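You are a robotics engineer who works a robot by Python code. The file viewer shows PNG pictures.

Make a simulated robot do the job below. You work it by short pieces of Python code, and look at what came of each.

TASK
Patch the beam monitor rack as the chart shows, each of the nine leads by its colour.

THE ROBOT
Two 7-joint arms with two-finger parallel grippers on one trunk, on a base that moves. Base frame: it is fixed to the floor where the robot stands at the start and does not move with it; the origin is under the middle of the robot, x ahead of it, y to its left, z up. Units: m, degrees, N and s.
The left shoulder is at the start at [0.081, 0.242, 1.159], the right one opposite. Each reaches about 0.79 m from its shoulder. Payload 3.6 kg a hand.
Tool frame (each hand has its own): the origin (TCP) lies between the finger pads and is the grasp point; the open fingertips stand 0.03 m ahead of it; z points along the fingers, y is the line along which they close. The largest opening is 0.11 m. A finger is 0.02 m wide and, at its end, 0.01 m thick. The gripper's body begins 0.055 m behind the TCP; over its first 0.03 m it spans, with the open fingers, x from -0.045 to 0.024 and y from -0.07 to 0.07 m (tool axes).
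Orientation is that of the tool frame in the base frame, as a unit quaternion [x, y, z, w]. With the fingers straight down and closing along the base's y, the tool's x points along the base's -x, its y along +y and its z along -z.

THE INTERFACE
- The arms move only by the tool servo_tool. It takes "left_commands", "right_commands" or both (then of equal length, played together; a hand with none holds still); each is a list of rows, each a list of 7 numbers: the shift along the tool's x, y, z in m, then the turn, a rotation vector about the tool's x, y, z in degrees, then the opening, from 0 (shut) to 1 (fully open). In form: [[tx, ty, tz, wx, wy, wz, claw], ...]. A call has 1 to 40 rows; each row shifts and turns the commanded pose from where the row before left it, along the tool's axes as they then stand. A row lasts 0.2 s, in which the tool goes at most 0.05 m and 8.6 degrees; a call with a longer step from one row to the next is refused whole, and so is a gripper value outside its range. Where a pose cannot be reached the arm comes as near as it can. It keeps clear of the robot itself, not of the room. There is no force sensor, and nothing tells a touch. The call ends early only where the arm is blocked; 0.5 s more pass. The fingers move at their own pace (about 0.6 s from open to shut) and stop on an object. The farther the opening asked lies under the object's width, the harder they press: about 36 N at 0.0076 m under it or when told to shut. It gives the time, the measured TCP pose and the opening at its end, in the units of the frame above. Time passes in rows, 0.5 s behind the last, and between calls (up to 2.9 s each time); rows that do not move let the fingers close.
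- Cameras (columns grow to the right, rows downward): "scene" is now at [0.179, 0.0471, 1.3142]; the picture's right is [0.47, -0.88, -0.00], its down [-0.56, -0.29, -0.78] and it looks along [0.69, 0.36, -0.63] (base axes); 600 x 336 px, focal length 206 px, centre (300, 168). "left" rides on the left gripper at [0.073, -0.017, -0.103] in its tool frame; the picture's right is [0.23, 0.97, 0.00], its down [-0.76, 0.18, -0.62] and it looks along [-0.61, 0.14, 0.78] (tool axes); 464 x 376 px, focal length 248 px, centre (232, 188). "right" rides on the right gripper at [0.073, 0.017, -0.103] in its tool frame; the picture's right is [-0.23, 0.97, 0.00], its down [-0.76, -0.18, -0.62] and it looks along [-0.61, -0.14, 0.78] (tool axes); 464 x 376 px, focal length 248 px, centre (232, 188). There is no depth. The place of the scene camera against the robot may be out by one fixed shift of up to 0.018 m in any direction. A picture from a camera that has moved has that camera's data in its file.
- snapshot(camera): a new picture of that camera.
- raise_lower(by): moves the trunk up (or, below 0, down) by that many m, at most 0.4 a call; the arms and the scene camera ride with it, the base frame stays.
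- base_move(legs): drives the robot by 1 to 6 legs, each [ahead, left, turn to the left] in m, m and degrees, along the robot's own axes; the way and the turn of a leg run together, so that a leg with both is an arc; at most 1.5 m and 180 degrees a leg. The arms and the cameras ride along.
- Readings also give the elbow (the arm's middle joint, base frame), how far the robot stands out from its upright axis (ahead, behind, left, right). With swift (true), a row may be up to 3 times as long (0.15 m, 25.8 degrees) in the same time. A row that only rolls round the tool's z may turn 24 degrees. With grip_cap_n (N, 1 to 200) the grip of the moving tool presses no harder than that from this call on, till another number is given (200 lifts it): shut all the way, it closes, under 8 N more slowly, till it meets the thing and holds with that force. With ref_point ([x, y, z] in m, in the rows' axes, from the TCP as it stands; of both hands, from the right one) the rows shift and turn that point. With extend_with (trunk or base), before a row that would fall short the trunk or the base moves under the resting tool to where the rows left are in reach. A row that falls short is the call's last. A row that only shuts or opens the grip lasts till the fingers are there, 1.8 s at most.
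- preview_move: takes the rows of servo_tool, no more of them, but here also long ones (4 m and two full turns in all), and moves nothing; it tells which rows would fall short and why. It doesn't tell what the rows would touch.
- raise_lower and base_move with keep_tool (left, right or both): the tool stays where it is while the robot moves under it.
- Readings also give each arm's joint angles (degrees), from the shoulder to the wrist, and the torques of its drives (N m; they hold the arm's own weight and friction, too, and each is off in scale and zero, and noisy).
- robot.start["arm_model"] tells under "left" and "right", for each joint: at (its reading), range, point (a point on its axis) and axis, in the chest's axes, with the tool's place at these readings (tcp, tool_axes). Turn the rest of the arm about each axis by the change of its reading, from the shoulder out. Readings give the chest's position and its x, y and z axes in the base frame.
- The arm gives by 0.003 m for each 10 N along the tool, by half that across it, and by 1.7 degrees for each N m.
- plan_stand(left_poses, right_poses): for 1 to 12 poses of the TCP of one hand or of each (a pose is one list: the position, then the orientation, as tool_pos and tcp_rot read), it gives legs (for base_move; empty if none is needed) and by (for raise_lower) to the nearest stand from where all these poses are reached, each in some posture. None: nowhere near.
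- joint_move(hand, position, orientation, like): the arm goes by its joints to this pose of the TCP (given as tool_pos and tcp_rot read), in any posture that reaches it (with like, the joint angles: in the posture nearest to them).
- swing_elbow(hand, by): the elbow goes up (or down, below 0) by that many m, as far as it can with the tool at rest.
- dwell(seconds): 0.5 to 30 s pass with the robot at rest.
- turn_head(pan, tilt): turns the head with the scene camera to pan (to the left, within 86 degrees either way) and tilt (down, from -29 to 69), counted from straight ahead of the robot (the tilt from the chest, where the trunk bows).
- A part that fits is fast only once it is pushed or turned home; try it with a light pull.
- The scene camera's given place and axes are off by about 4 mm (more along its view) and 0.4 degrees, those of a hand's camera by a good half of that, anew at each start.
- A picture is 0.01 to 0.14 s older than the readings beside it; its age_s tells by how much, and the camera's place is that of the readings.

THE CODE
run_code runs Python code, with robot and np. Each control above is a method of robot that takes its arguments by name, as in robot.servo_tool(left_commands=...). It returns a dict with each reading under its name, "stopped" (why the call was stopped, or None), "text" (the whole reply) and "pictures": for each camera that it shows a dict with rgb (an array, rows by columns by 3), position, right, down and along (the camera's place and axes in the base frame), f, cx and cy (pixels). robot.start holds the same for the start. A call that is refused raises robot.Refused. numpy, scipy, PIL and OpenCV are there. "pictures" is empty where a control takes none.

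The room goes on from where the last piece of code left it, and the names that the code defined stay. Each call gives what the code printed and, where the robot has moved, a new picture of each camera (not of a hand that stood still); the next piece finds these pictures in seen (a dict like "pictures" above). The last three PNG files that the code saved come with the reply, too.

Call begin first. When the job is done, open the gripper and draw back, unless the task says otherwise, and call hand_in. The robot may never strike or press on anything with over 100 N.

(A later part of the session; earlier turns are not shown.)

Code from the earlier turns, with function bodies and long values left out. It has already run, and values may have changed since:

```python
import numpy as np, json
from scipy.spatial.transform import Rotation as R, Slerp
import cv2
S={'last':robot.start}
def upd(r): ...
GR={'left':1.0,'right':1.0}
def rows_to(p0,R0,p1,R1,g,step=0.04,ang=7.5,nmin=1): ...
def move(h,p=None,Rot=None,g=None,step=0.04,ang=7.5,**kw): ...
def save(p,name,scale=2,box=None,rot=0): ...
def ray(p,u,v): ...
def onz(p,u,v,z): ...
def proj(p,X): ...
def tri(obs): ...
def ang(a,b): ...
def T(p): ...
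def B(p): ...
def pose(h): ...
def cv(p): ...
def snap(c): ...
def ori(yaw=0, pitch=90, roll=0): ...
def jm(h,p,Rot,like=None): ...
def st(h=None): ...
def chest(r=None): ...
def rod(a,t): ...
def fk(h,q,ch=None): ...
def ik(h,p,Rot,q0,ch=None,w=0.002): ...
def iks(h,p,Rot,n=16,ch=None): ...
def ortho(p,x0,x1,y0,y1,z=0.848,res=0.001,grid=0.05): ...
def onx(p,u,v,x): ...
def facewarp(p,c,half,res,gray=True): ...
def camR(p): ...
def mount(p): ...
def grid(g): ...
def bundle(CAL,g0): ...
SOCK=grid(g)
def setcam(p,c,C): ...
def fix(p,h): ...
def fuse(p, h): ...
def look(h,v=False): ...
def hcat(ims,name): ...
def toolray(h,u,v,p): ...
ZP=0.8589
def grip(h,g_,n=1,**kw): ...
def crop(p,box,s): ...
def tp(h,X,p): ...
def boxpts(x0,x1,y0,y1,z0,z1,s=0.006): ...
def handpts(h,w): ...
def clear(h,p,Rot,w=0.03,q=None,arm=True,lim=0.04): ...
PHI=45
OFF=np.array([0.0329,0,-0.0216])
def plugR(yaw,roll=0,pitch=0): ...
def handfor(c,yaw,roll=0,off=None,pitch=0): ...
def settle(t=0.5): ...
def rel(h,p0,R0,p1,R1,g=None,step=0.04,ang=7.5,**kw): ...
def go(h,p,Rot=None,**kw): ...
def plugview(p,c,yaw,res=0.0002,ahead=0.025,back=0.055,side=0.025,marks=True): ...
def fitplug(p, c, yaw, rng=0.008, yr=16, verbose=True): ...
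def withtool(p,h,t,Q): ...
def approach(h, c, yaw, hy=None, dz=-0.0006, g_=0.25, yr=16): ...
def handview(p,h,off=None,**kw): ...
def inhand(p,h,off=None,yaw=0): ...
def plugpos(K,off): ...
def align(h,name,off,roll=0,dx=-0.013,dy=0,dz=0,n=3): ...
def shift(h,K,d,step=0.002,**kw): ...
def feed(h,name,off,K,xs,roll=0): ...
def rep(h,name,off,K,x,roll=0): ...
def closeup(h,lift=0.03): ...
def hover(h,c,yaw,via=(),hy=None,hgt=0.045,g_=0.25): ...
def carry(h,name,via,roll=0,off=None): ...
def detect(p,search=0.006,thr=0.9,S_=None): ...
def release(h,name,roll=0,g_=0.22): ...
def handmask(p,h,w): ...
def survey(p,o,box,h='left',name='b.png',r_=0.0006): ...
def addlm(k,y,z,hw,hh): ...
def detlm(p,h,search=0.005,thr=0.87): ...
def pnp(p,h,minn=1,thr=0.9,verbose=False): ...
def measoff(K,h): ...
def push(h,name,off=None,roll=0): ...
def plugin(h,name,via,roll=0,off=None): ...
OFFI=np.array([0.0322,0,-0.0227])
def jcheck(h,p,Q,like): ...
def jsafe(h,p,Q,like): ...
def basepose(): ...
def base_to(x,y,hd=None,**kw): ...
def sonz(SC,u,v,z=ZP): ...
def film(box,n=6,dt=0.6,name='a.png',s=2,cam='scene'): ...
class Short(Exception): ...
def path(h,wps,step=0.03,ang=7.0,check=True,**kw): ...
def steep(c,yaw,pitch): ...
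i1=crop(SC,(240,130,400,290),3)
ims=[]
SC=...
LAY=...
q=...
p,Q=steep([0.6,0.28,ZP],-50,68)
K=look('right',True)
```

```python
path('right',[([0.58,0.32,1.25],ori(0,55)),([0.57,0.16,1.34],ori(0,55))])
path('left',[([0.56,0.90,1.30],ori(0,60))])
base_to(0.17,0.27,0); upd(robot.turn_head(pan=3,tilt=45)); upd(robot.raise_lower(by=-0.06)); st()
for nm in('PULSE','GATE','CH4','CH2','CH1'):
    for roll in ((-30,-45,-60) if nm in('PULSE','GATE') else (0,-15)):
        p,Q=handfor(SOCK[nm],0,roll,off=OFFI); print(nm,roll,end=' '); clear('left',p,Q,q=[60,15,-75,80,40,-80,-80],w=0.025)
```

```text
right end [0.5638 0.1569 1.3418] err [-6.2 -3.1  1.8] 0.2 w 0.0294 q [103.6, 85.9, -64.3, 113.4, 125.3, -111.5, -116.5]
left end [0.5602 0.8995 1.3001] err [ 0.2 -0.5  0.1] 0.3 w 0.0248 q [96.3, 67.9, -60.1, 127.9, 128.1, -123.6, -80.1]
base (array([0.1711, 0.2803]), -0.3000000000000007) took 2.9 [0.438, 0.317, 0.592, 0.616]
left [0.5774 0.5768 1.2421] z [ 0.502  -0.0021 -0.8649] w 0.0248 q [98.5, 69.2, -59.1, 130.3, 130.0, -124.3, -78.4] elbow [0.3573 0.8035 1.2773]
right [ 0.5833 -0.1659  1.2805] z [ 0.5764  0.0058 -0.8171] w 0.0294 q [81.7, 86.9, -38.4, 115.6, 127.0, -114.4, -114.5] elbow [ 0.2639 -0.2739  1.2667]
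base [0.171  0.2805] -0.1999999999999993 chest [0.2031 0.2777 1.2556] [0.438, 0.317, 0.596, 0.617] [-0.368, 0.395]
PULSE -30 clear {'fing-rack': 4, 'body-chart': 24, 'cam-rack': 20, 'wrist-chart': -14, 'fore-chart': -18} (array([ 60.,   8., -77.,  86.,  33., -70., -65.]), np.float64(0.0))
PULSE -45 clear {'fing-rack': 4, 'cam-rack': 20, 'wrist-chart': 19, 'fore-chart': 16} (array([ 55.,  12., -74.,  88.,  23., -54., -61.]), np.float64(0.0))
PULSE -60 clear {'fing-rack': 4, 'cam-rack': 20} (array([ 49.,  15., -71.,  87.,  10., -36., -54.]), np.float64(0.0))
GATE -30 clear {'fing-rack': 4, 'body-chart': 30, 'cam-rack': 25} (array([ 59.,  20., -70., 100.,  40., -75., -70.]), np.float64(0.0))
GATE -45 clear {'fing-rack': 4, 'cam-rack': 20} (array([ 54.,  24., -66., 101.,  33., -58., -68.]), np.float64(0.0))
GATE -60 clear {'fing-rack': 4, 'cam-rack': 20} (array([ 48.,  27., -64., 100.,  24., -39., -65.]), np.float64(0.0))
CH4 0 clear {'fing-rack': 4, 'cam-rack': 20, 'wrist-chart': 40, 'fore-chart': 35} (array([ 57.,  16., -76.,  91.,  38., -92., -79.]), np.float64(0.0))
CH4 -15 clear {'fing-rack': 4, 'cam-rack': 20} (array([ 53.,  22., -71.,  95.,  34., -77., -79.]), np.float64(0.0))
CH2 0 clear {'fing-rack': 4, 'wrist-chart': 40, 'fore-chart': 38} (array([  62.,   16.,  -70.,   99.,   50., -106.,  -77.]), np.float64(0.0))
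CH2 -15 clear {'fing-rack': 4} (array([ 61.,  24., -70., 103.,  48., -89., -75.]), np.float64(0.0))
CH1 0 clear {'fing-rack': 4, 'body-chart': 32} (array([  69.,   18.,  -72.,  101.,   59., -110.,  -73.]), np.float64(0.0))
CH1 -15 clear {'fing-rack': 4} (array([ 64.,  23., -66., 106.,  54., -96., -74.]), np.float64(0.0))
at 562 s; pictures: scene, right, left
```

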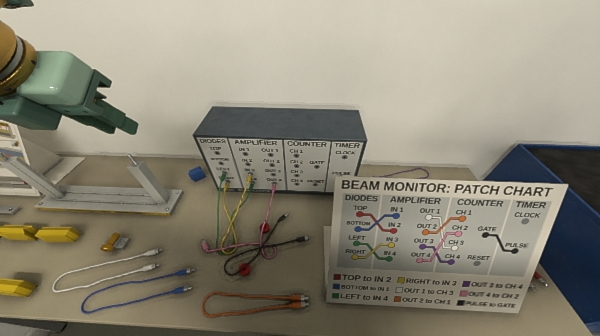

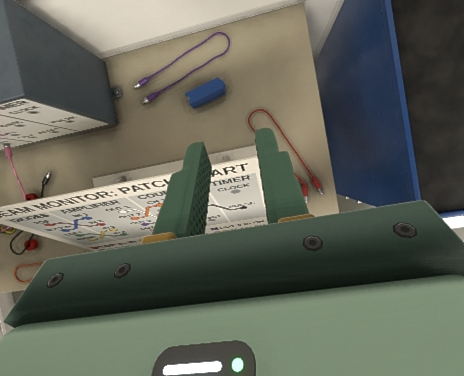

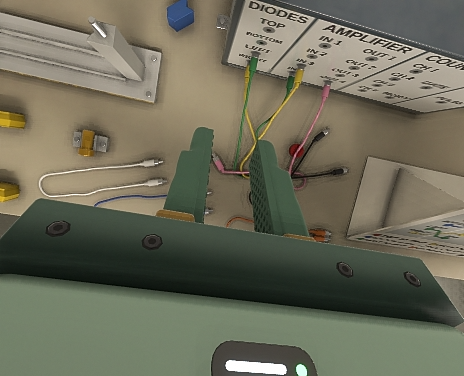

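```python
GR['left']=1.0
path('left',[([0.58,0.50,1.12],ori(-30,55)),([0.53,0.46,1.02],ori(-60,45))]); settle(); K=look('left'); ortho(K,0.42,0.72,0.22,0.60,ZP,0.0004).save('a.png')
```

```text
left end [0.5279 0.4609 1.0177] err [-2.1  0.9 -2.3] 0.2 w 0.1102 q [42.4, 75.3, -57.6, 139.8, 78.3, -48.4, -164.8]
at 565 s; pictures: scene, left, a.png
```

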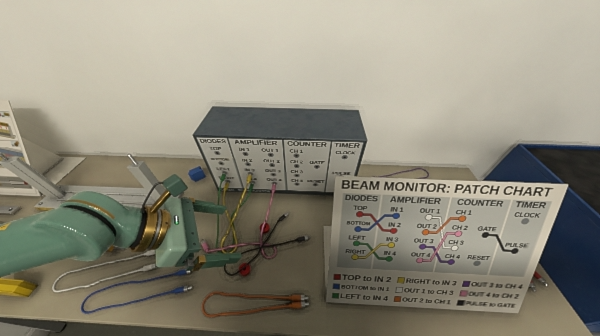

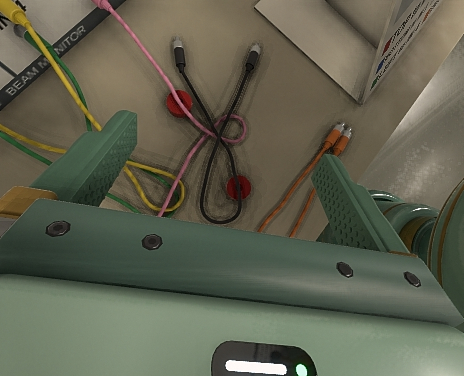

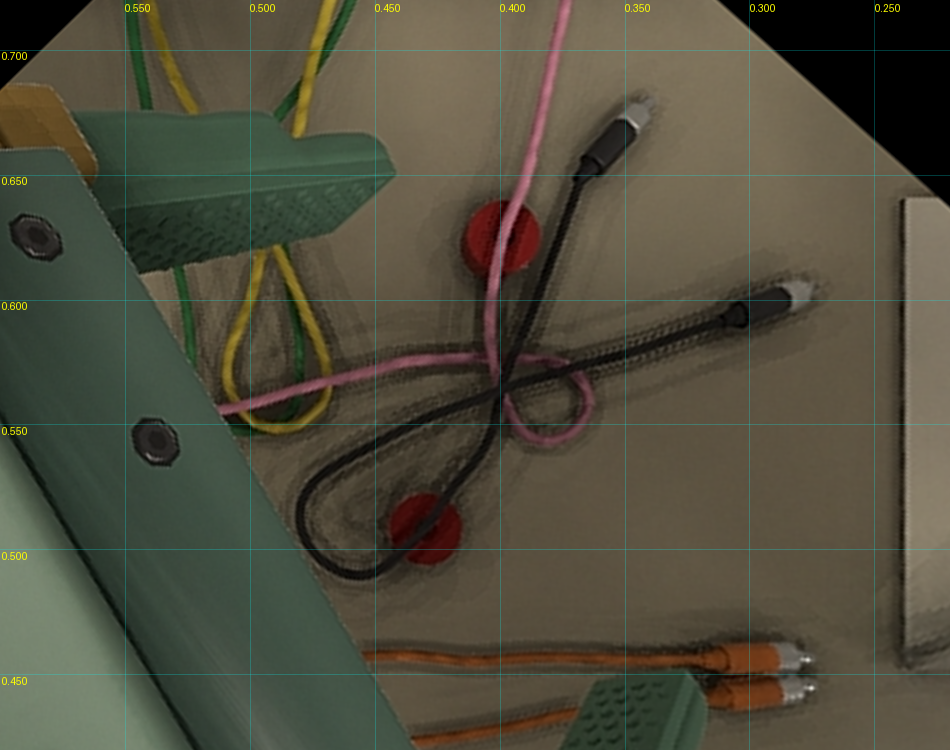

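```python
c,y=fitplug(K,[0.603,0.277,ZP],-72)
c,y=hover('left',c,y,hy=y+6,via=[([0.58,0.38,1.0],ori(-50,45))])
c,y,K=approach('left',c,y,hy=y+4); st('left')
```

```text
plug [0.6025 0.2762 0.8589] yaw -73.8 shift [ 0.6 -0.2 -1.8] score 0.13
clear {'fing-chart': 40, 'body-spools': 13, 'body-table': 35} (array([  63.,   38.,  -96.,  107.,   55.,  -35., -157.]), np.float64(0.0))
left end [0.593  0.3025 0.9258] err [ 3.  -4.1  0.3] 0.6 w 0.0275 q [47.2, 36.9, -69.4, 112.2, 67.8, -56.2, -166.2]
plug [0.601  0.2766 0.8589] yaw -79.2 shift [-0.7  0.4 -5.5] score 0.13
h 0.03 tool-aim [-0.9 -2.5 -1. ] n 0 plug [0.6042 0.279  0.8589] yaw -64.0 shift [-1.1 -1.  15.3] score 0.14
h 0.01 tool-aim [-0.2  0.9  0.1] n 0 plug [0.6038 0.2764 0.8589] yaw -58.8 shift [ 2.2 -3.1  5.2] score 0.09
h 0.004 tool-aim [ 0.3  0.2 -0.1] n 0 
h 0.0 tool-aim [0.1 0.2 0.4] n 0 
left [0.5913 0.3078 0.8813] z [ 0.1809 -0.6808 -0.7098] w 0.0275 q [74.8, 35.8, -109.3, 104.0, 66.3, -23.7, -169.5] elbow [0.473  0.6797 1.1468]
at 574 s; pictures: scene, left, a.png
```

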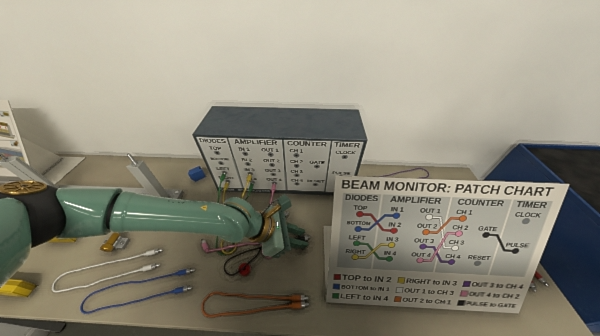

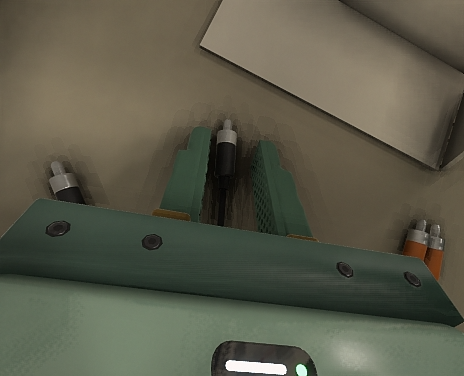

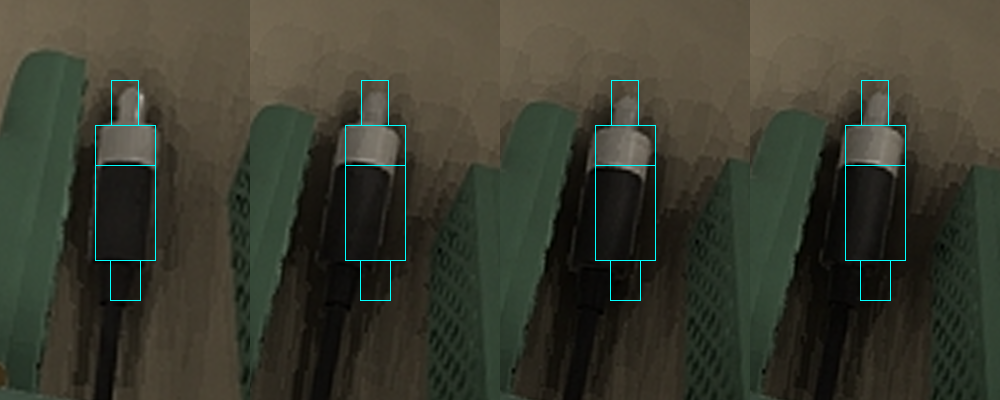

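```python
P=plugR(-75); K=shift('left',K,P.apply([-0.001,0.002,-0.0005]))
K=closeup('left'); off=measoff(K,'left')
pa,Qa=handfor([0.70,0.30,0.985],0,-45,off=off); pb,Qb=handfor([0.715,0.215,0.965],0,-60,off=off); pc,Qc=handfor(SOCK['PULSE']+[-0.025,0,0],0,-60,off=off)
q=None
W_=[([0.60,0.33,1.0],ori(-60,45)),(pa,Qa),(pb,Qb),(pc,Qc)]
for p,Q in W_: q=clear('left',p,Q,q=q,w=0.012)
```

```text
width 0.0108 grasp z 0.8806871002375388 0.8810122774273021
in-hand shift mm 1.0 edge 0.207
clear {} (array([  84.,   45., -101.,  123.,   60.,  -44., -135.]), np.float64(0.0))
clear {} (array([ 48.,  34., -66., 117.,  31., -62., -63.]), np.float64(0.0))
clear {'body-chart': 16} (array([ 44.,  22., -67., 103.,  13., -45., -55.]), np.float64(0.0))
clear {'fing-rack': 30, 'body-chart': 27, 'wrist-chart': 32, 'fore-chart': 39} (array([ 46.,  16., -70.,  93.,   9., -41., -53.]), np.float64(0.0))
at 579 s; pictures: scene, left, b.png
```

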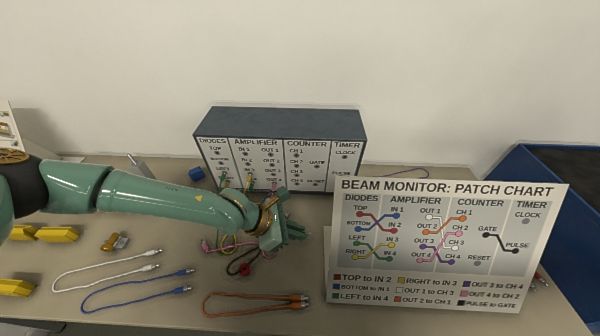

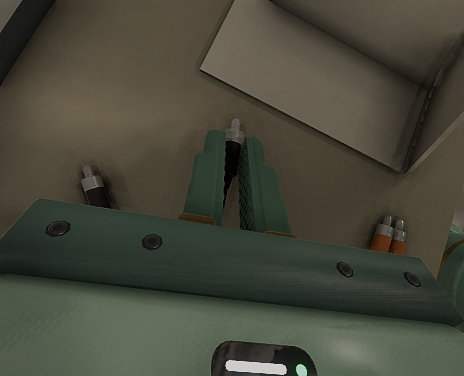

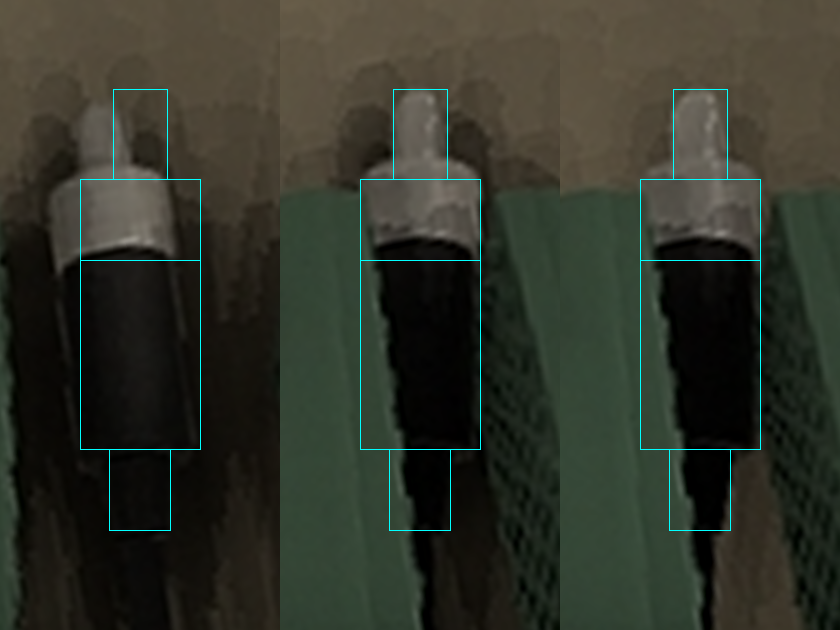

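```python
TILT={'v':0.0}
def handfor(c,yaw,roll=0,off=None,pitch=0):
    P=plugR(yaw,roll,pitch)*R.from_euler('y',-TILT['v'],degrees=True); return np.array(c,float)-P.apply(OFF if off is None else off),P*ori(0,PHI)
TILT['v']=5.0; off=OFFI+[0,0,-0.0007]; ROLL=-65
W_=[([0.60,0.33,1.0],ori(-60,45)),handfor([0.71,0.30,0.985],0,-45,off=off),handfor([0.725,0.225,0.96],0,ROLL,off=off),handfor(SOCK['PULSE']+[-0.022,0,0],0,ROLL,off=off)]
q=None
for p,Q in W_: q=clear('left',p,Q,q=q,w=0.012)
path('left',W_[:3],step=0.015,ang=5); settle(); K=look('left',True); measoff(K,'left')
```

```text
clear {} (array([  84.,   45., -101.,  123.,   60.,  -44., -135.]), np.float64(0.0))
clear {} (array([ 42.,  30., -61., 116.,  24., -64., -64.]), np.float64(0.0))
clear {'fing-rack': 35, 'body-chart': 28} (array([ 40.,  21., -65., 100.,  -0., -40., -46.]), np.float64(0.0))
clear {'fing-rack': 26, 'body-chart': 30, 'wrist-chart': 29, 'fore-chart': 33} (array([ 44.,  15., -70.,  91.,  -6., -40., -39.]), np.float64(0.0))
left end [0.6899 0.2433 0.9681] err [-1.  -0.3 -0.6] 0.5 w 0.0108 q [39.4, 20.8, -64.9, 100.7, -0.6, -40.9, -46.1]
pnp n 3 9 dt [0.  0.4 1. ] dr [-0.31 -0.13  0.03] med 0.06
in-hand shift mm 1.0 edge 0.194
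at 586 s; pictures: scene, left
```

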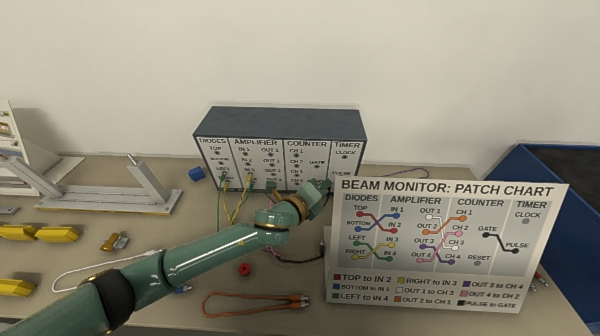

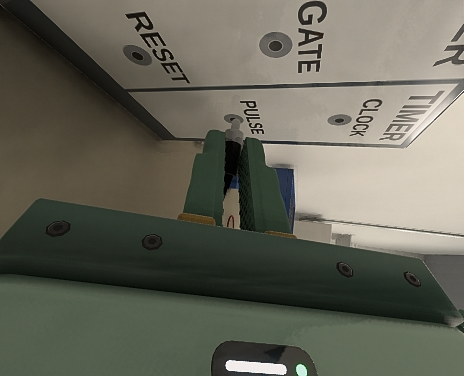

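```python
path('left',W_[3:],step=0.01); settle()
K=align('left','PULSE',off,ROLL)
K,ok=push('left','PULSE',off,ROLL)
```

```text
left end [0.7007 0.2021 0.9551] err [ 0.7 -2.6  1.2] 0.3 w 0.0108 q [40.2, 13.3, -65.7, 91.8, -4.2, -38.4, -46.2]
aligned [-13.41  -0.01   0.02] n 5 ang 0.25
seat -0.88 pull moved 0.08
-10.0>(-10.7 0.1 0.2)n5 -8.0>(-8.7 0.6 0.3)n4 -6.0>(-7.4 0.4 0.4)n4 -4.0>(-6.4 0.5 0.4)n4 -2.0>(-5.8 0.5 0.4)n4 0.0>(-4.7 0.5 0.5)n4 2.0>(-1.6 0.5 0.6)n4 4.0>(-1.0 0.6 0.6)n4 6.0>(-0.9 0.5 0.8)n4 -0.9>(-0.9 0.5 0.7)n4 -2.7>(-1.0 0.5 0.7)n4 1.7>(-1.0 0.6 0.7)n4 -0.6>(-1.0 0.6 0.7)n4
PULSE OK
at 607 s; pictures: scene, left, a.png
```

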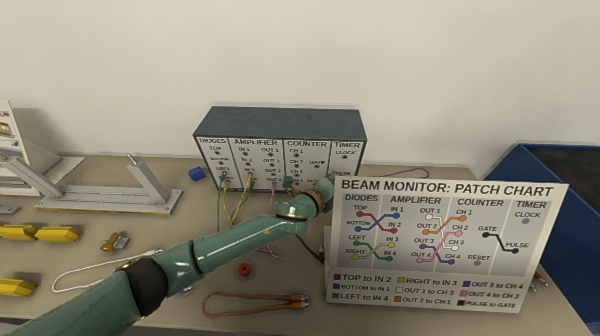

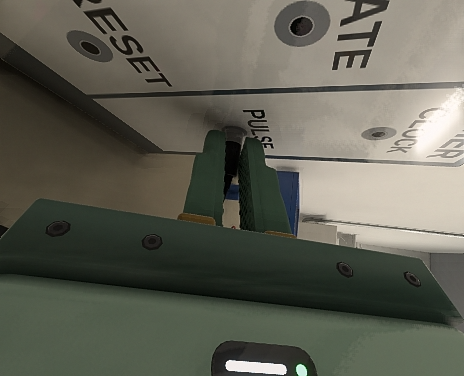

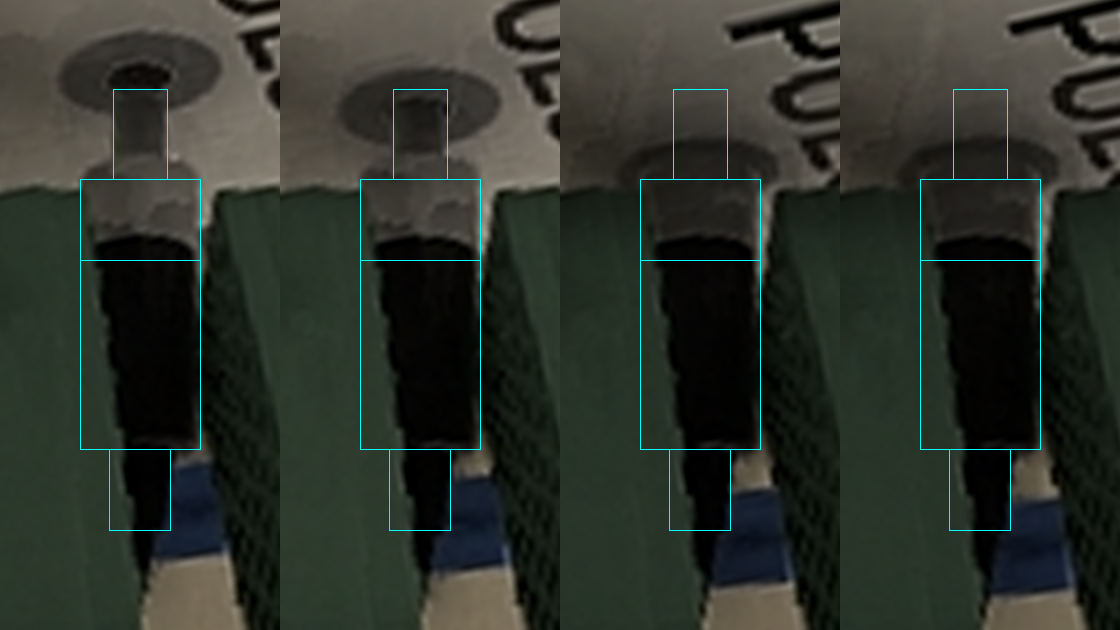

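```python
def release(h,name,roll=0,g_=0.22,d1=(-0.02,0,0.025),d2=(-0.04,0,0.04)):
    grip(h,g_,2); settle(); K=look(h); P=plugR(0,roll)
    K=shift(h,K,P.apply(d1),step=0.01); K=shift(h,K,P.apply(d2),step=0.02)
    hcat([plugview(K,SOCK[name],0,res=0.00015,ahead=0.018,back=0.045,side=0.018)],'b.png'); TILT['v']=0.0; return K
K=release('left','PULSE',ROLL,d1=(-0.012,0,0.03),d2=(-0.02,0,0.06))
GR['left']=0.8
path('left',[([0.64,0.37,1.04],ori(-30,45))]); settle(); K=look('left',True); ortho(K,0.50,0.76,0.16,0.48,ZP,0.0005).save('a.png')
```

```text
left end [0.6411 0.3702 1.0407] err [1.1 0.2 0.7] 0.2 w 0.0875 q [85.0, 44.6, -94.4, 127.2, 56.6, -72.1, -94.3]
pnp n 8 17 dt [0.3 0.2 0.7] dr [-0.07  0.03  0.06] med 0.05
at 615 s; pictures: scene, left, b.png, a.png
```

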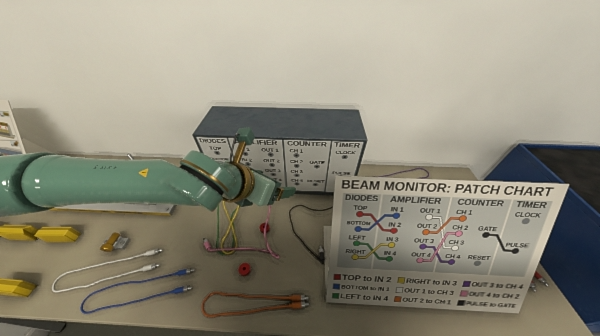

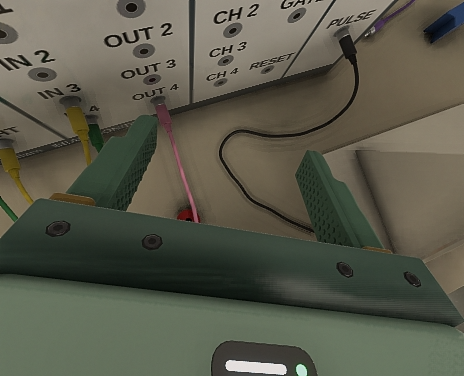

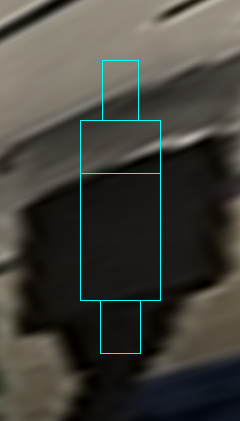

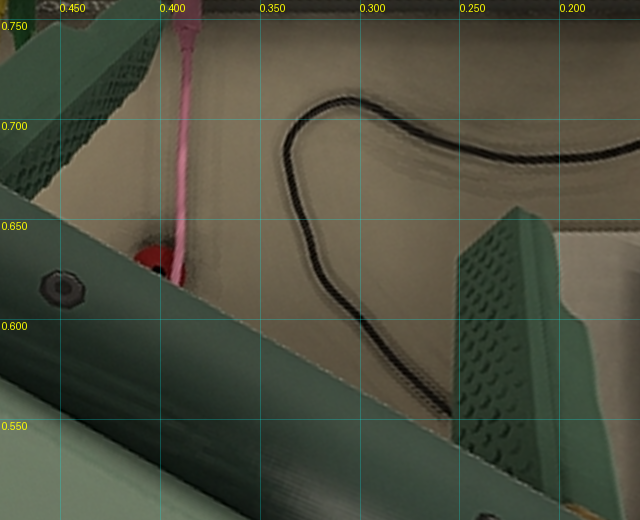

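```python
clear('left',[0.56,0.34,1.0],ori(-60,40),w=0.09)
path('left',[([0.56,0.34,1.0],ori(-60,40))],step=0.02); settle(); K=look('left',True); ortho(K,0.42,0.68,0.12,0.40,ZP,0.0004).save('a.png')
```

```text
clear {} (array([  77.,   51.,  -99.,  132.,   46.,  -44., -128.]), np.float64(0.0))
left end [0.5586 0.3398 1.0008] err [-1.4 -0.2  0.8] 0.1 w 0.0875 q [79.2, 50.8, -101.2, 132.6, 44.8, -43.3, -125.4]
pnp n 1 2 dt [0.2 0.1 0.6] dr [-0.05 -0.01  0.02] med 0.04
at 617 s; pictures: scene, left, a.png
```

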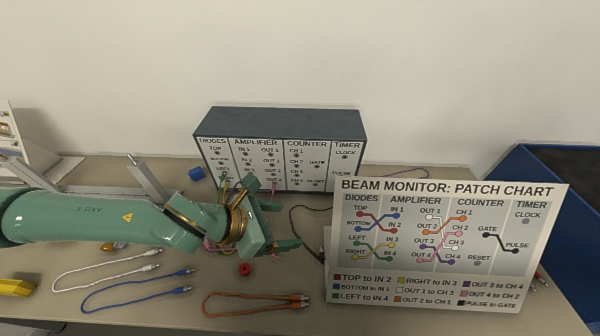

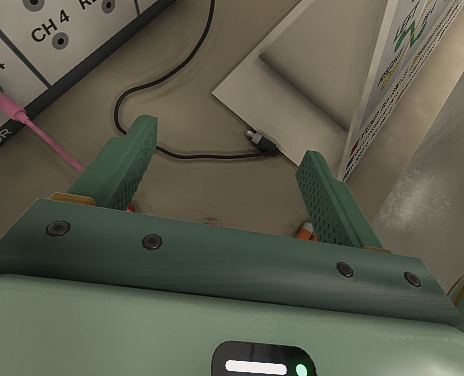

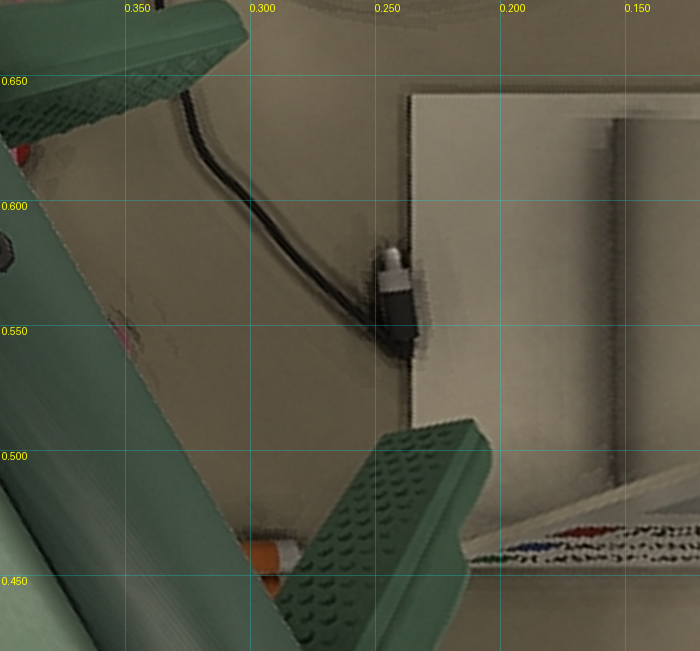

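```python
GR['left']=0.25
Pc=np.array([0.615,0.313,0.8822]); Qc=ori(35,90); clear('left',Pc,Qc)
path('left',[([0.61,0.35,1.0],ori(-15,70)),(Pc+[0,0.01,0.08],Qc),(Pc+[0,0,0.03],Qc)],step=0.02); settle(); K=look('left',True)
im=ortho(K,0.56,0.68,0.25,0.37,0.854,0.0003,0.01); im.save('a.png')
```

```text
clear {'fore-chart': 36} (array([  67.,   15.,  -86.,   87.,   95., -103.,  -42.]), np.float64(0.0))
left end [0.6157 0.3138 0.9102] err [ 0.7  0.8 -2. ] 0.5 w 0.0276 q [85.9, 15.0, -105.5, 89.5, 105.8, -85.7, -43.4]
at 621 s; pictures: scene, left, a.png
```

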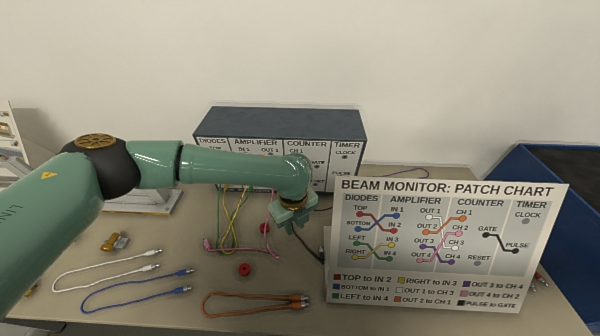

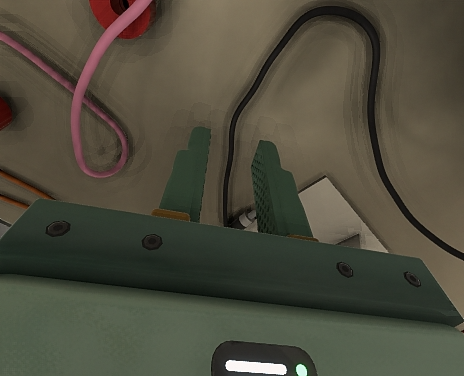

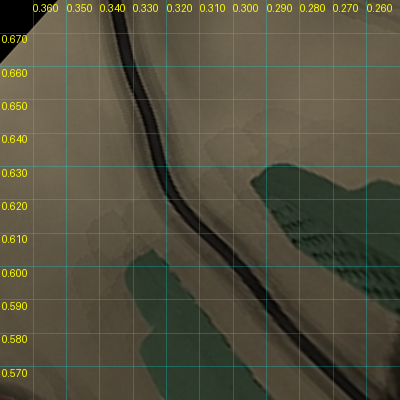

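```python
rel('left',*K['tool'],[0.612,0.311,0.882],ori(40,90),step=0.008); settle(); print(grip('left',0.01,3))
W_=[([0.62,0.32,0.95],ori(45,90)),([0.63,0.32,1.02],ori(55,90)),([0.665,0.31,1.035],ori(70,90))]
q=None
for p,Q in W_: q=clear('left',p,Q,q=q,w=0.004)
assert S['last']['left_width']>0.0015
path('left',W_,step=0.007,ang=2); settle(2); SC=snap('scene'); save(SC,'a.png',4,box=(230,150,360,290))
```

```text
0.0031
clear {} (array([  79.,   18.,  -89.,   93.,  107., -105.,  -27.]), np.float64(0.0))
clear {} (array([  90.,   18.,  -90.,   94.,  119., -107.,  -16.]), np.float64(0.0))
clear {'body-rack': 24} (array([  90.,   14.,  -88.,   83.,  121., -110.,   -6.]), np.float64(0.0))
left end [0.6648 0.3098 1.0364] err [-0.2 -0.2  1.4] 0.2 w 0.0029 q [102.0, 13.0, -104.0, 83.0, 126.3, -93.9, -13.4]
at 633 s; pictures: scene, left, a.png
```

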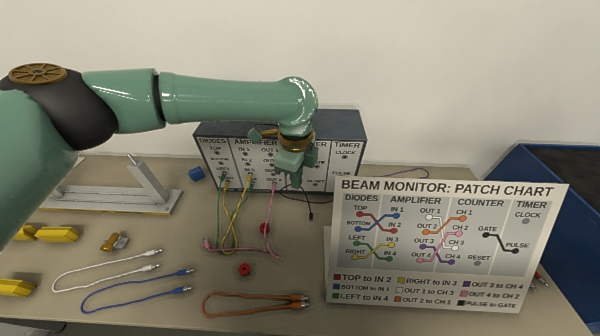

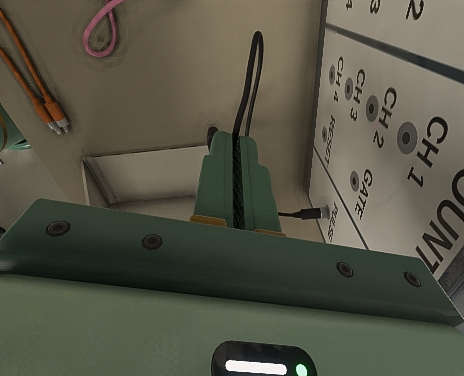

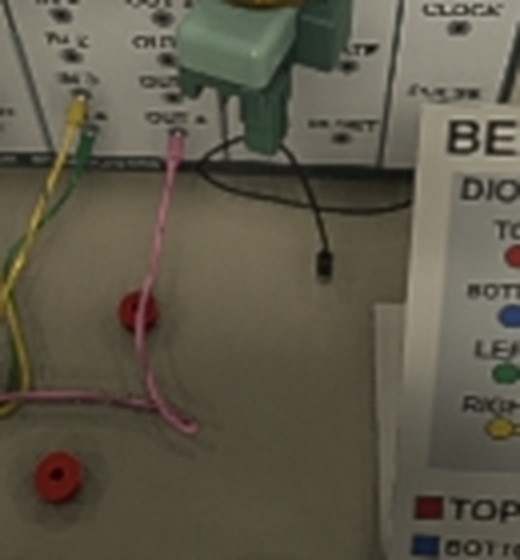

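```python
W_=[([0.668,0.315,1.0],ori(85,90)),([0.655,0.345,0.965],ori(100,90)),([0.645,0.362,0.915],ori(105,90))]
q=None
for p,Q in W_: q=clear('left',p,Q,q=q,w=0.02)
path('left',W_,step=0.005,ang=2); settle(); K=look('left'); i1=crop(K,(60,0,420,240),2)
grip('left',0.18,2); settle()
path('left',[([0.635,0.362,1.02],ori(90,90)),([0.62,0.36,1.04],ori(0,60)),([0.62,0.34,1.02],ori(-50,45))],step=0.02); grip('left',0.7); settle(); K=look('left',True)
hcat([i1,ortho(K,0.50,0.76,0.14,0.42,ZP,0.0005)],'a.png')
```

```text
clear {'body-rack': 24} (array([ 92.,  14., -97.,  82., 118., -99.,   3.]), np.float64(0.0))
clear {'body-rack': 32} (array([  84.,   20.,  -91.,   87.,  111., -101.,   19.]), np.float64(0.0))
clear {'fing-spools': 23, 'body-rack': 39} (array([  73.,   22.,  -86.,   88.,  102., -102.,   23.]), np.float64(0.0))
left end [0.646  0.3628 0.9153] err [1.  0.8 0.3] 0.4 w 0.0029 q [93.5, 19.1, -114.9, 88.3, 109.8, -76.0, 16.2]
left end [0.6198 0.343  1.0206] err [-0.2  3.   0.6] 0.2 w 0.0198 q [93.8, 43.7, -108.4, 124.3, 53.9, -46.9, -114.4]
pnp n 5 10 dt [0.4 0.5 0.3] dr [-0.12  0.05  0.05] med 0.03
at 652 s; pictures: scene, left, a.png
```

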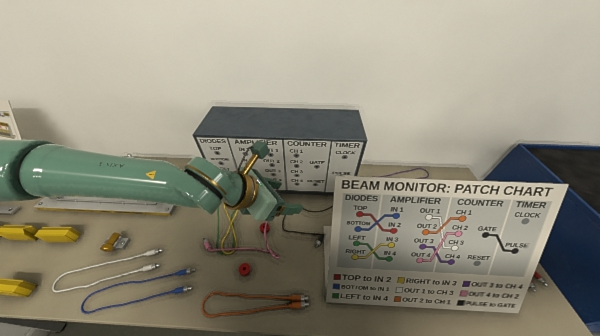

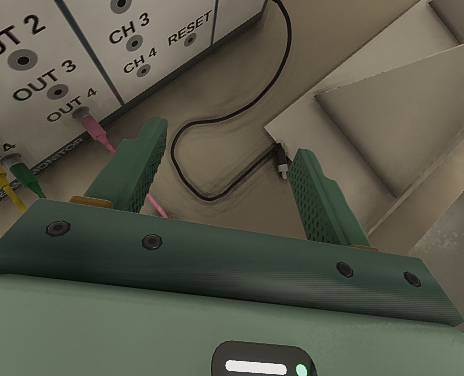

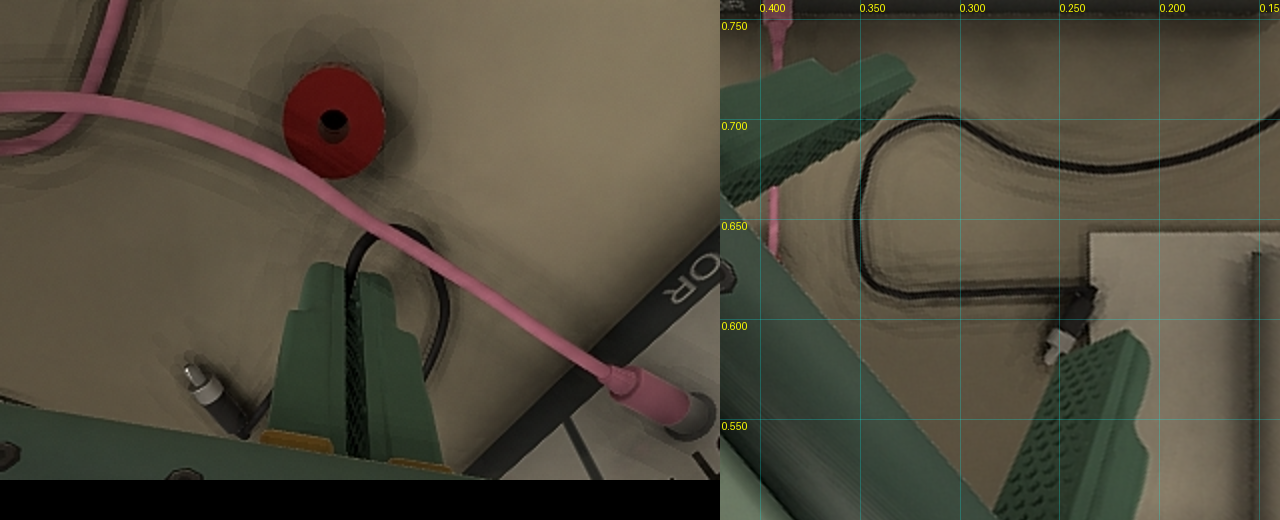

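```python
def cordpose(x,y,yaw,pitch):
    a=np.array([np.cos(np.radians(yaw)),np.sin(np.radians(yaw)),0]); s,k=np.sin(np.radians(pitch)),np.cos(np.radians(pitch))
    p=np.array([x,y,0.])-a*(0.03*k-0.009*s+0.001); p[2]=0.8515+0.009*k+0.03*s; return p,ori(yaw,pitch)
p,Q=cordpose(0.6135,0.282,-75,50); clear('left',p,Q); GR['left']=0.2
path('left',[(p+[0,0,0.07],Q),(p+[0,0,0.02],Q)],step=0.02); settle(); K=look('left'); i1=crop(K,(140,40,340,220),2)
rel('left',*K['tool'],p,Q,step=0.007); settle(); print(grip('left',0.01,3)); K=look('left'); i2=crop(K,(140,40,340,220),2)
hcat([i1,i2],'a.png')
```

```text
clear {'fing-chart': 31, 'body-spools': 24} (array([  95.,   21., -134.,   99.,   47.,   -9., -137.]), np.float64(0.0))
left end [0.6083 0.294  0.9001] err [-1.7 -0.9 -0.2] 0.4 w 0.022 q [91.5, 26.4, -125.4, 102.1, 66.7, -17.4, -156.9]
0.0026
at 657 s; pictures: scene, left, a.png
```

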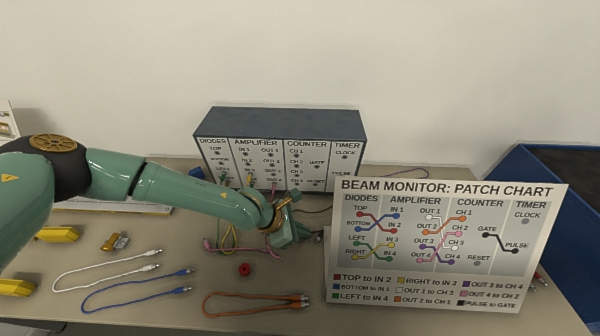

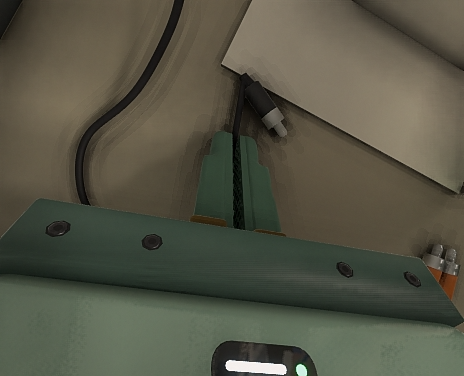

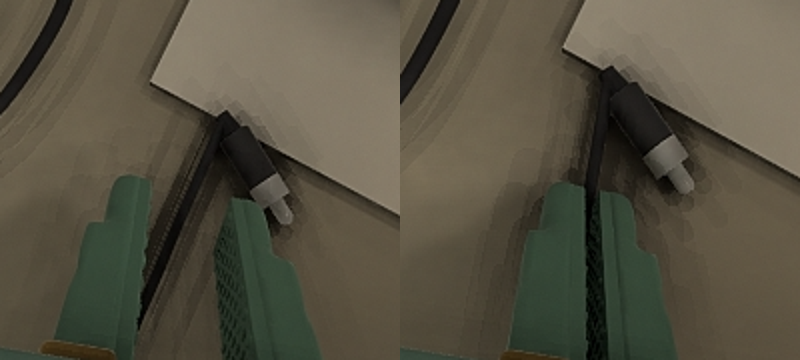

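```python
def tailpose(x,y,yaw,dz=0.004,L=0.046):
    a=np.array([np.cos(np.radians(yaw)),np.sin(np.radians(yaw))]); p,Q=cordpose(x-L*a[0],y-L*a[1],yaw,50); return p+[0,0,dz],Q
ims=[]
path('left',[tailpose(0.64,0.25,-75),tailpose(0.665,0.275,-72),tailpose(0.668,0.305,-62)],step=0.005,ang=2); settle(); ims.append(crop(look('left'),(140,0,340,200),2))
path('left',[tailpose(0.65,0.325,-50),tailpose(0.625,0.333,-45)],step=0.005,ang=2); settle(); ims.append(crop(look('left'),(140,0,340,200),2))
hcat(ims,'a.png')
```

```text
left end [0.6424 0.3555 0.8829] err [ 2.2 -1.9 -1.4] 0.3 w 0.0027 q [88.4, 33.8, -124.6, 100.2, 53.5, -18.2, -141.5]
left end [0.5835 0.3759 0.8841] err [ 0.5  0.9 -0.2] 0.1 w 0.0027 q [69.7, 45.2, -106.4, 118.4, 33.5, -49.1, -109.6]
at 665 s; pictures: scene, left, a.png
```

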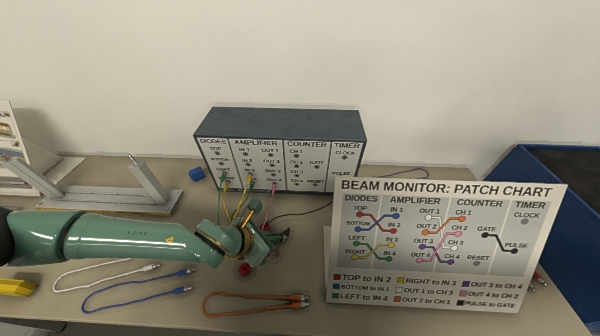

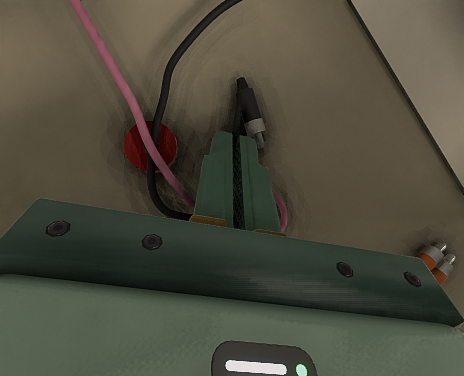

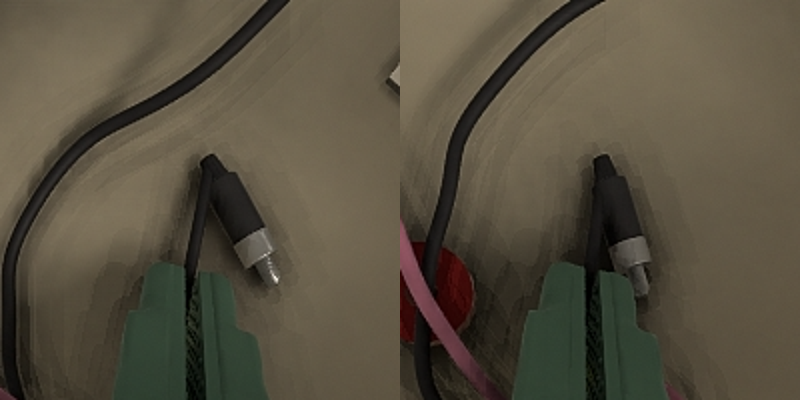

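```python
W_=[([0.60,0.355,0.95],ori(-42,60)),([0.632,0.325,0.985],ori(-40,90))]
q=None
for p,Q in W_: q=clear('left',p,Q,q=q,w=0.004)
path('left',W_,step=0.008,ang=4); settle(1); K=look('left',True); SC=snap('scene')
hcat([crop(K,(140,0,340,200),2),crop(SC,(260,160,340,260),4)],'a.png')
```

```text
clear {} (array([  69.,   40.,  -89.,  120.,   66.,  -76., -115.]), np.float64(0.0))
clear {'body-chart': 37, 'cam-rack': 16} (array([  81.,   19.,  -86.,   92.,  112., -109., -112.]), np.float64(0.0))
left end [0.6312 0.3244 0.988 ] err [-0.8 -0.6  3. ] 0.5 w 0.0027 q [98.6, 16.7, -108.2, 92.8, 117.1, -86.5, -119.7]
at 672 s; pictures: scene, left, a.png
```

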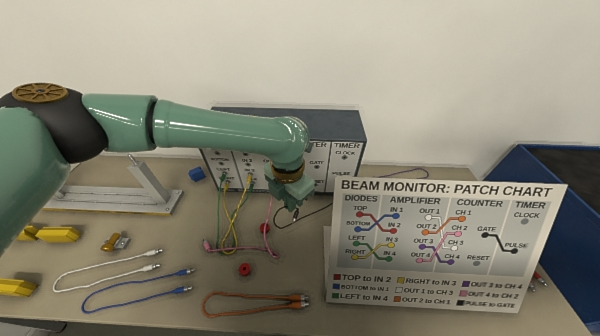

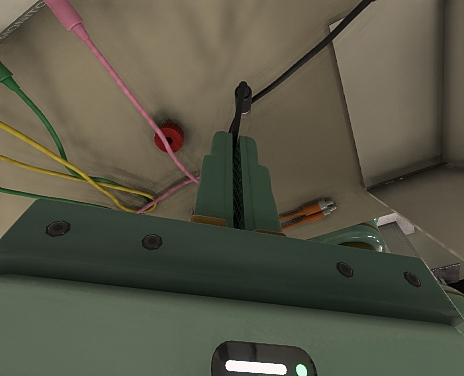

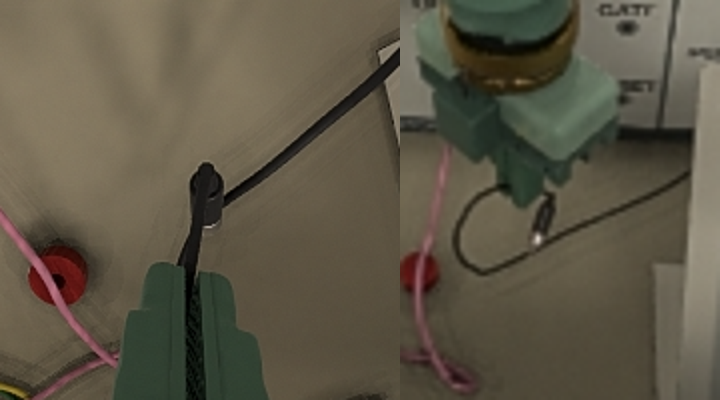

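```python
a=np.array([np.cos(np.radians(-62)),np.sin(np.radians(-62)),0]); p0=np.array([0.622,0.308,0.0]); ims=[]
clear('left',p0+[0,0,0.95],ori(-62,90),w=0.004)
path('left',[(p0+[0,0,0.985],ori(-62,90)),(p0+[0,0,0.952],None)],step=0.005,ang=3); settle(); ims.append(crop(look('left'),(170,20,320,190),2))
path('left',[(p0-0.035*a+[0,0,0.950],None)],step=0.004,ang=3); settle(); ims.append(crop(look('left'),(170,20,320,190),2))
SC=snap('scene'); ims.append(crop(SC,(250,180,340,270),4)); hcat(ims,'a.png')
```

```text
clear {'body-chart': 28, 'wrist-chart': 33, 'fore-chart': 34} (array([  79.,   16.,  -90.,   90.,  107., -104., -134.]), np.float64(0.0))
left end [0.62   0.3097 0.9522] err [-2.   1.7  0.2] 0.5 w 0.0027 q [92.8, 14.5, -106.8, 91.3, 112.1, -86.1, -138.9]
left end [0.6085 0.3384 0.9478] err [ 2.9 -0.5 -2.2] 0.2 w 0.0027 q [92.9, 20.1, -107.6, 97.8, 109.8, -85.4, -137.9]
at 679 s; pictures: scene, left, a.png
```

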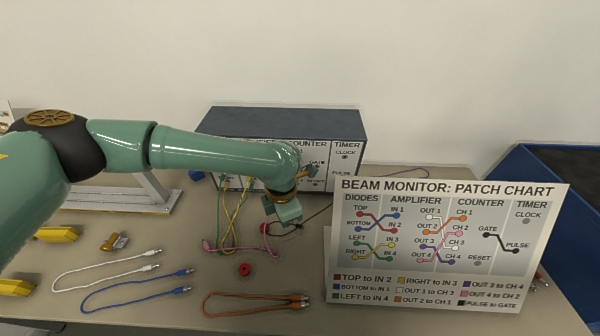

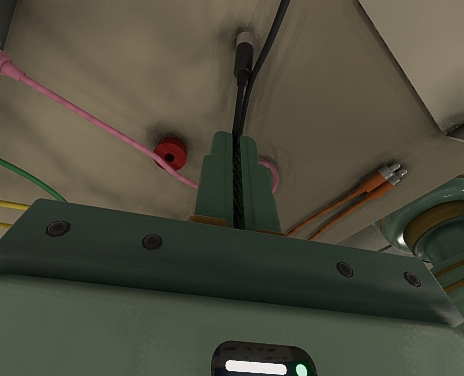

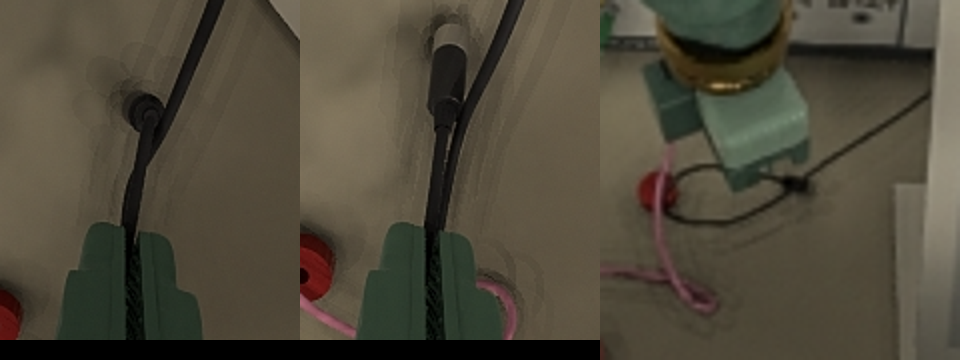

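```python
path('left',[([0.615,0.352,0.92],ori(-48,72)),tailpose(0.662,0.325,-38,dz=0.004)],step=0.004,ang=2); settle(); i1=crop(look('left'),(120,0,380,200),2)
grip('left',0.18,2); settle(); K=look('left'); K=shift('left',K,[0,0,0.07],step=0.015); grip('left',0.6); settle(); K=look('left',True)
hcat([i1,ortho(K,0.56,0.76,0.2,0.42,ZP,0.0005)],'a.png')
```

```text
left end [0.6137 0.3614 0.885 ] err [-1.5 -0.1  0.7] 0.5 w 0.0027 q [66.2, 40.6, -99.4, 114.1, 37.5, -56.4, -106.2]
at 690 s; pictures: scene, left, a.png
```

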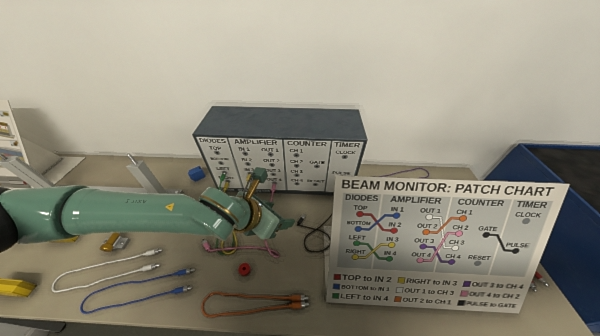

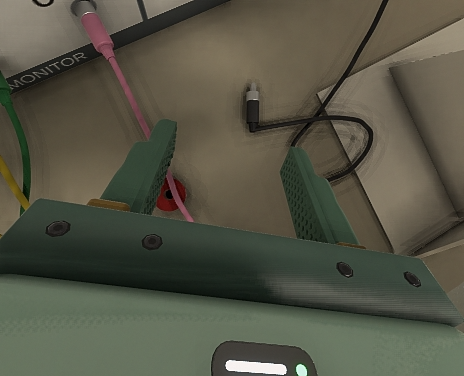

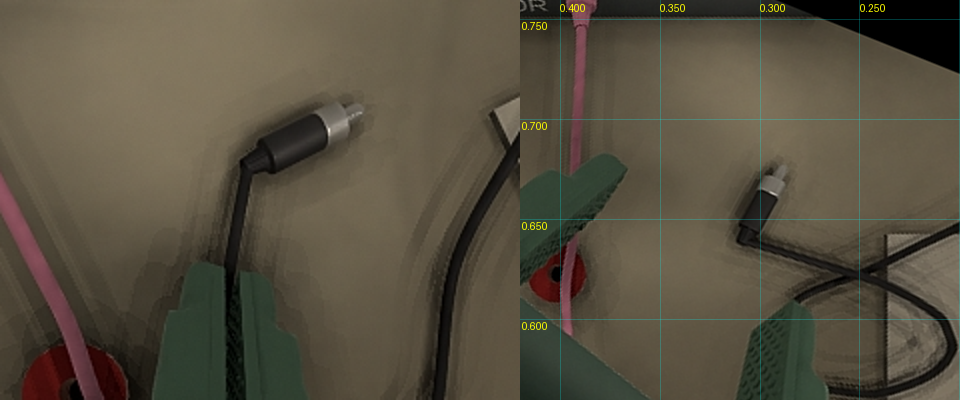

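```python
_fit=fitplug
def fitblack(p,c,yaw,rng=0.008,yr=16,verbose=True):
    # for dark or white plugs: match a grey picture of the plug (nose, collar, body) by correlation
    src=np.asarray(p['rgb']).astype(np.float32).mean(2); c=np.array(c,float)
    ss,ts=np.meshgrid(np.arange(-0.020,0.0125,0.0005),np.arange(-0.0085,0.0086,0.0005),indexing='ij')
    tpl=np.full(ss.shape,0.42,np.float32); tpl[(abs(ts)<0.006)&(ss<-0.0075)]=0.1; tpl[(abs(ts)<0.006)&(ss>=-0.0075)&(ss<0.0005)]=1; tpl[(abs(ts)<0.0025)&(ss>=0.0005)&(ss<0.009)]=0.85
    tpl[(abs(ts)>=0.006)&(ss<0)]=0.3
    tpl=cv2.GaussianBlur(tpl,(0,0),1.2); tpl=(tpl-tpl.mean())/tpl.std()
    a0=np.array([np.cos(np.radians(yaw)),np.sin(np.radians(yaw)),0]); l0=np.array([-a0[1],a0[0],0])
    def at(x): return c+a0*x[0]*0.001+l0*x[1]*0.001
    def cost(x):
        y=np.radians(yaw+x[2]); a=np.array([np.cos(y),np.sin(y),0]); l=np.array([-a[1],a[0],0])
        uv=proj(p,(at(x)+ss[...,None]*a+ts[...,None]*l).reshape(-1,3)).astype(np.float32)
        v=cv2.remap(src,uv[None,:,0]-0.5,uv[None,:,1]-0.5,cv2.INTER_LINEAR).reshape(ss.shape); return -float((tpl*(v-v.mean())/v.std()).mean())
    R_=rng*1000; b=min((cost([a,b,y]),a,b,y) for a in np.arange(-R_,R_+.1,2) for b in np.arange(-R_,R_+.1,2) for y in np.arange(-yr,yr+.1,8))
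    from scipy.optimize import minimize
    s=minimize(cost,b[1:],method='Nelder-Mead',options=dict(initial_simplex=np.array(b[1:])+np.r_[np.zeros((1,3)),np.diag([1,1,4])],xatol=0.03,fatol=1e-4))
    print('plug',at(s.x),'yaw',round(yaw+s.x[2],1),'shift',np.round(s.x,1),'score',round(-s.fun,2)); return at(s.x),yaw+s.x[2]
fitplug=fitblack
c,y=hover('left',[0.671,0.292,ZP],-28)
c,y,K=approach('left',c,y)
fitplug=_fit
```

```text
clear {'body-spools': 13, 'body-table': 35} (array([ 53.,  29., -86., 106.,  30., -69., -98.]), np.float64(0.0))
left end [0.642  0.3051 0.928 ] err [ 0.1 -2.3  2.5] 0.5 w 0.0274 q [67.5, 29.3, -95.2, 111.8, 37.6, -73.3, -87.8]
plug [0.67   0.2925 0.8589] yaw -29.8 shift [-1.1 -0.  -1.8] score 0.86
h 0.03 tool-aim [ 0.5  0.4 -3.5] n 0 plug [0.6697 0.2909 0.8589] yaw -30.1 shift [ 0.5 -1.5 -0.4] score 0.86
h 0.01 tool-aim [0.7 1.2 0.3] n 0 plug [0.6692 0.2915 0.8589] yaw -28.4 shift [-0.7  0.2  1.7] score 0.83
h 0.004 tool-aim [0.6 0.  0. ] n 0 
h 0.0 tool-aim [-0.1 -0.2  0.3] n 0
at 697 s; pictures: scene, left, a.png
```

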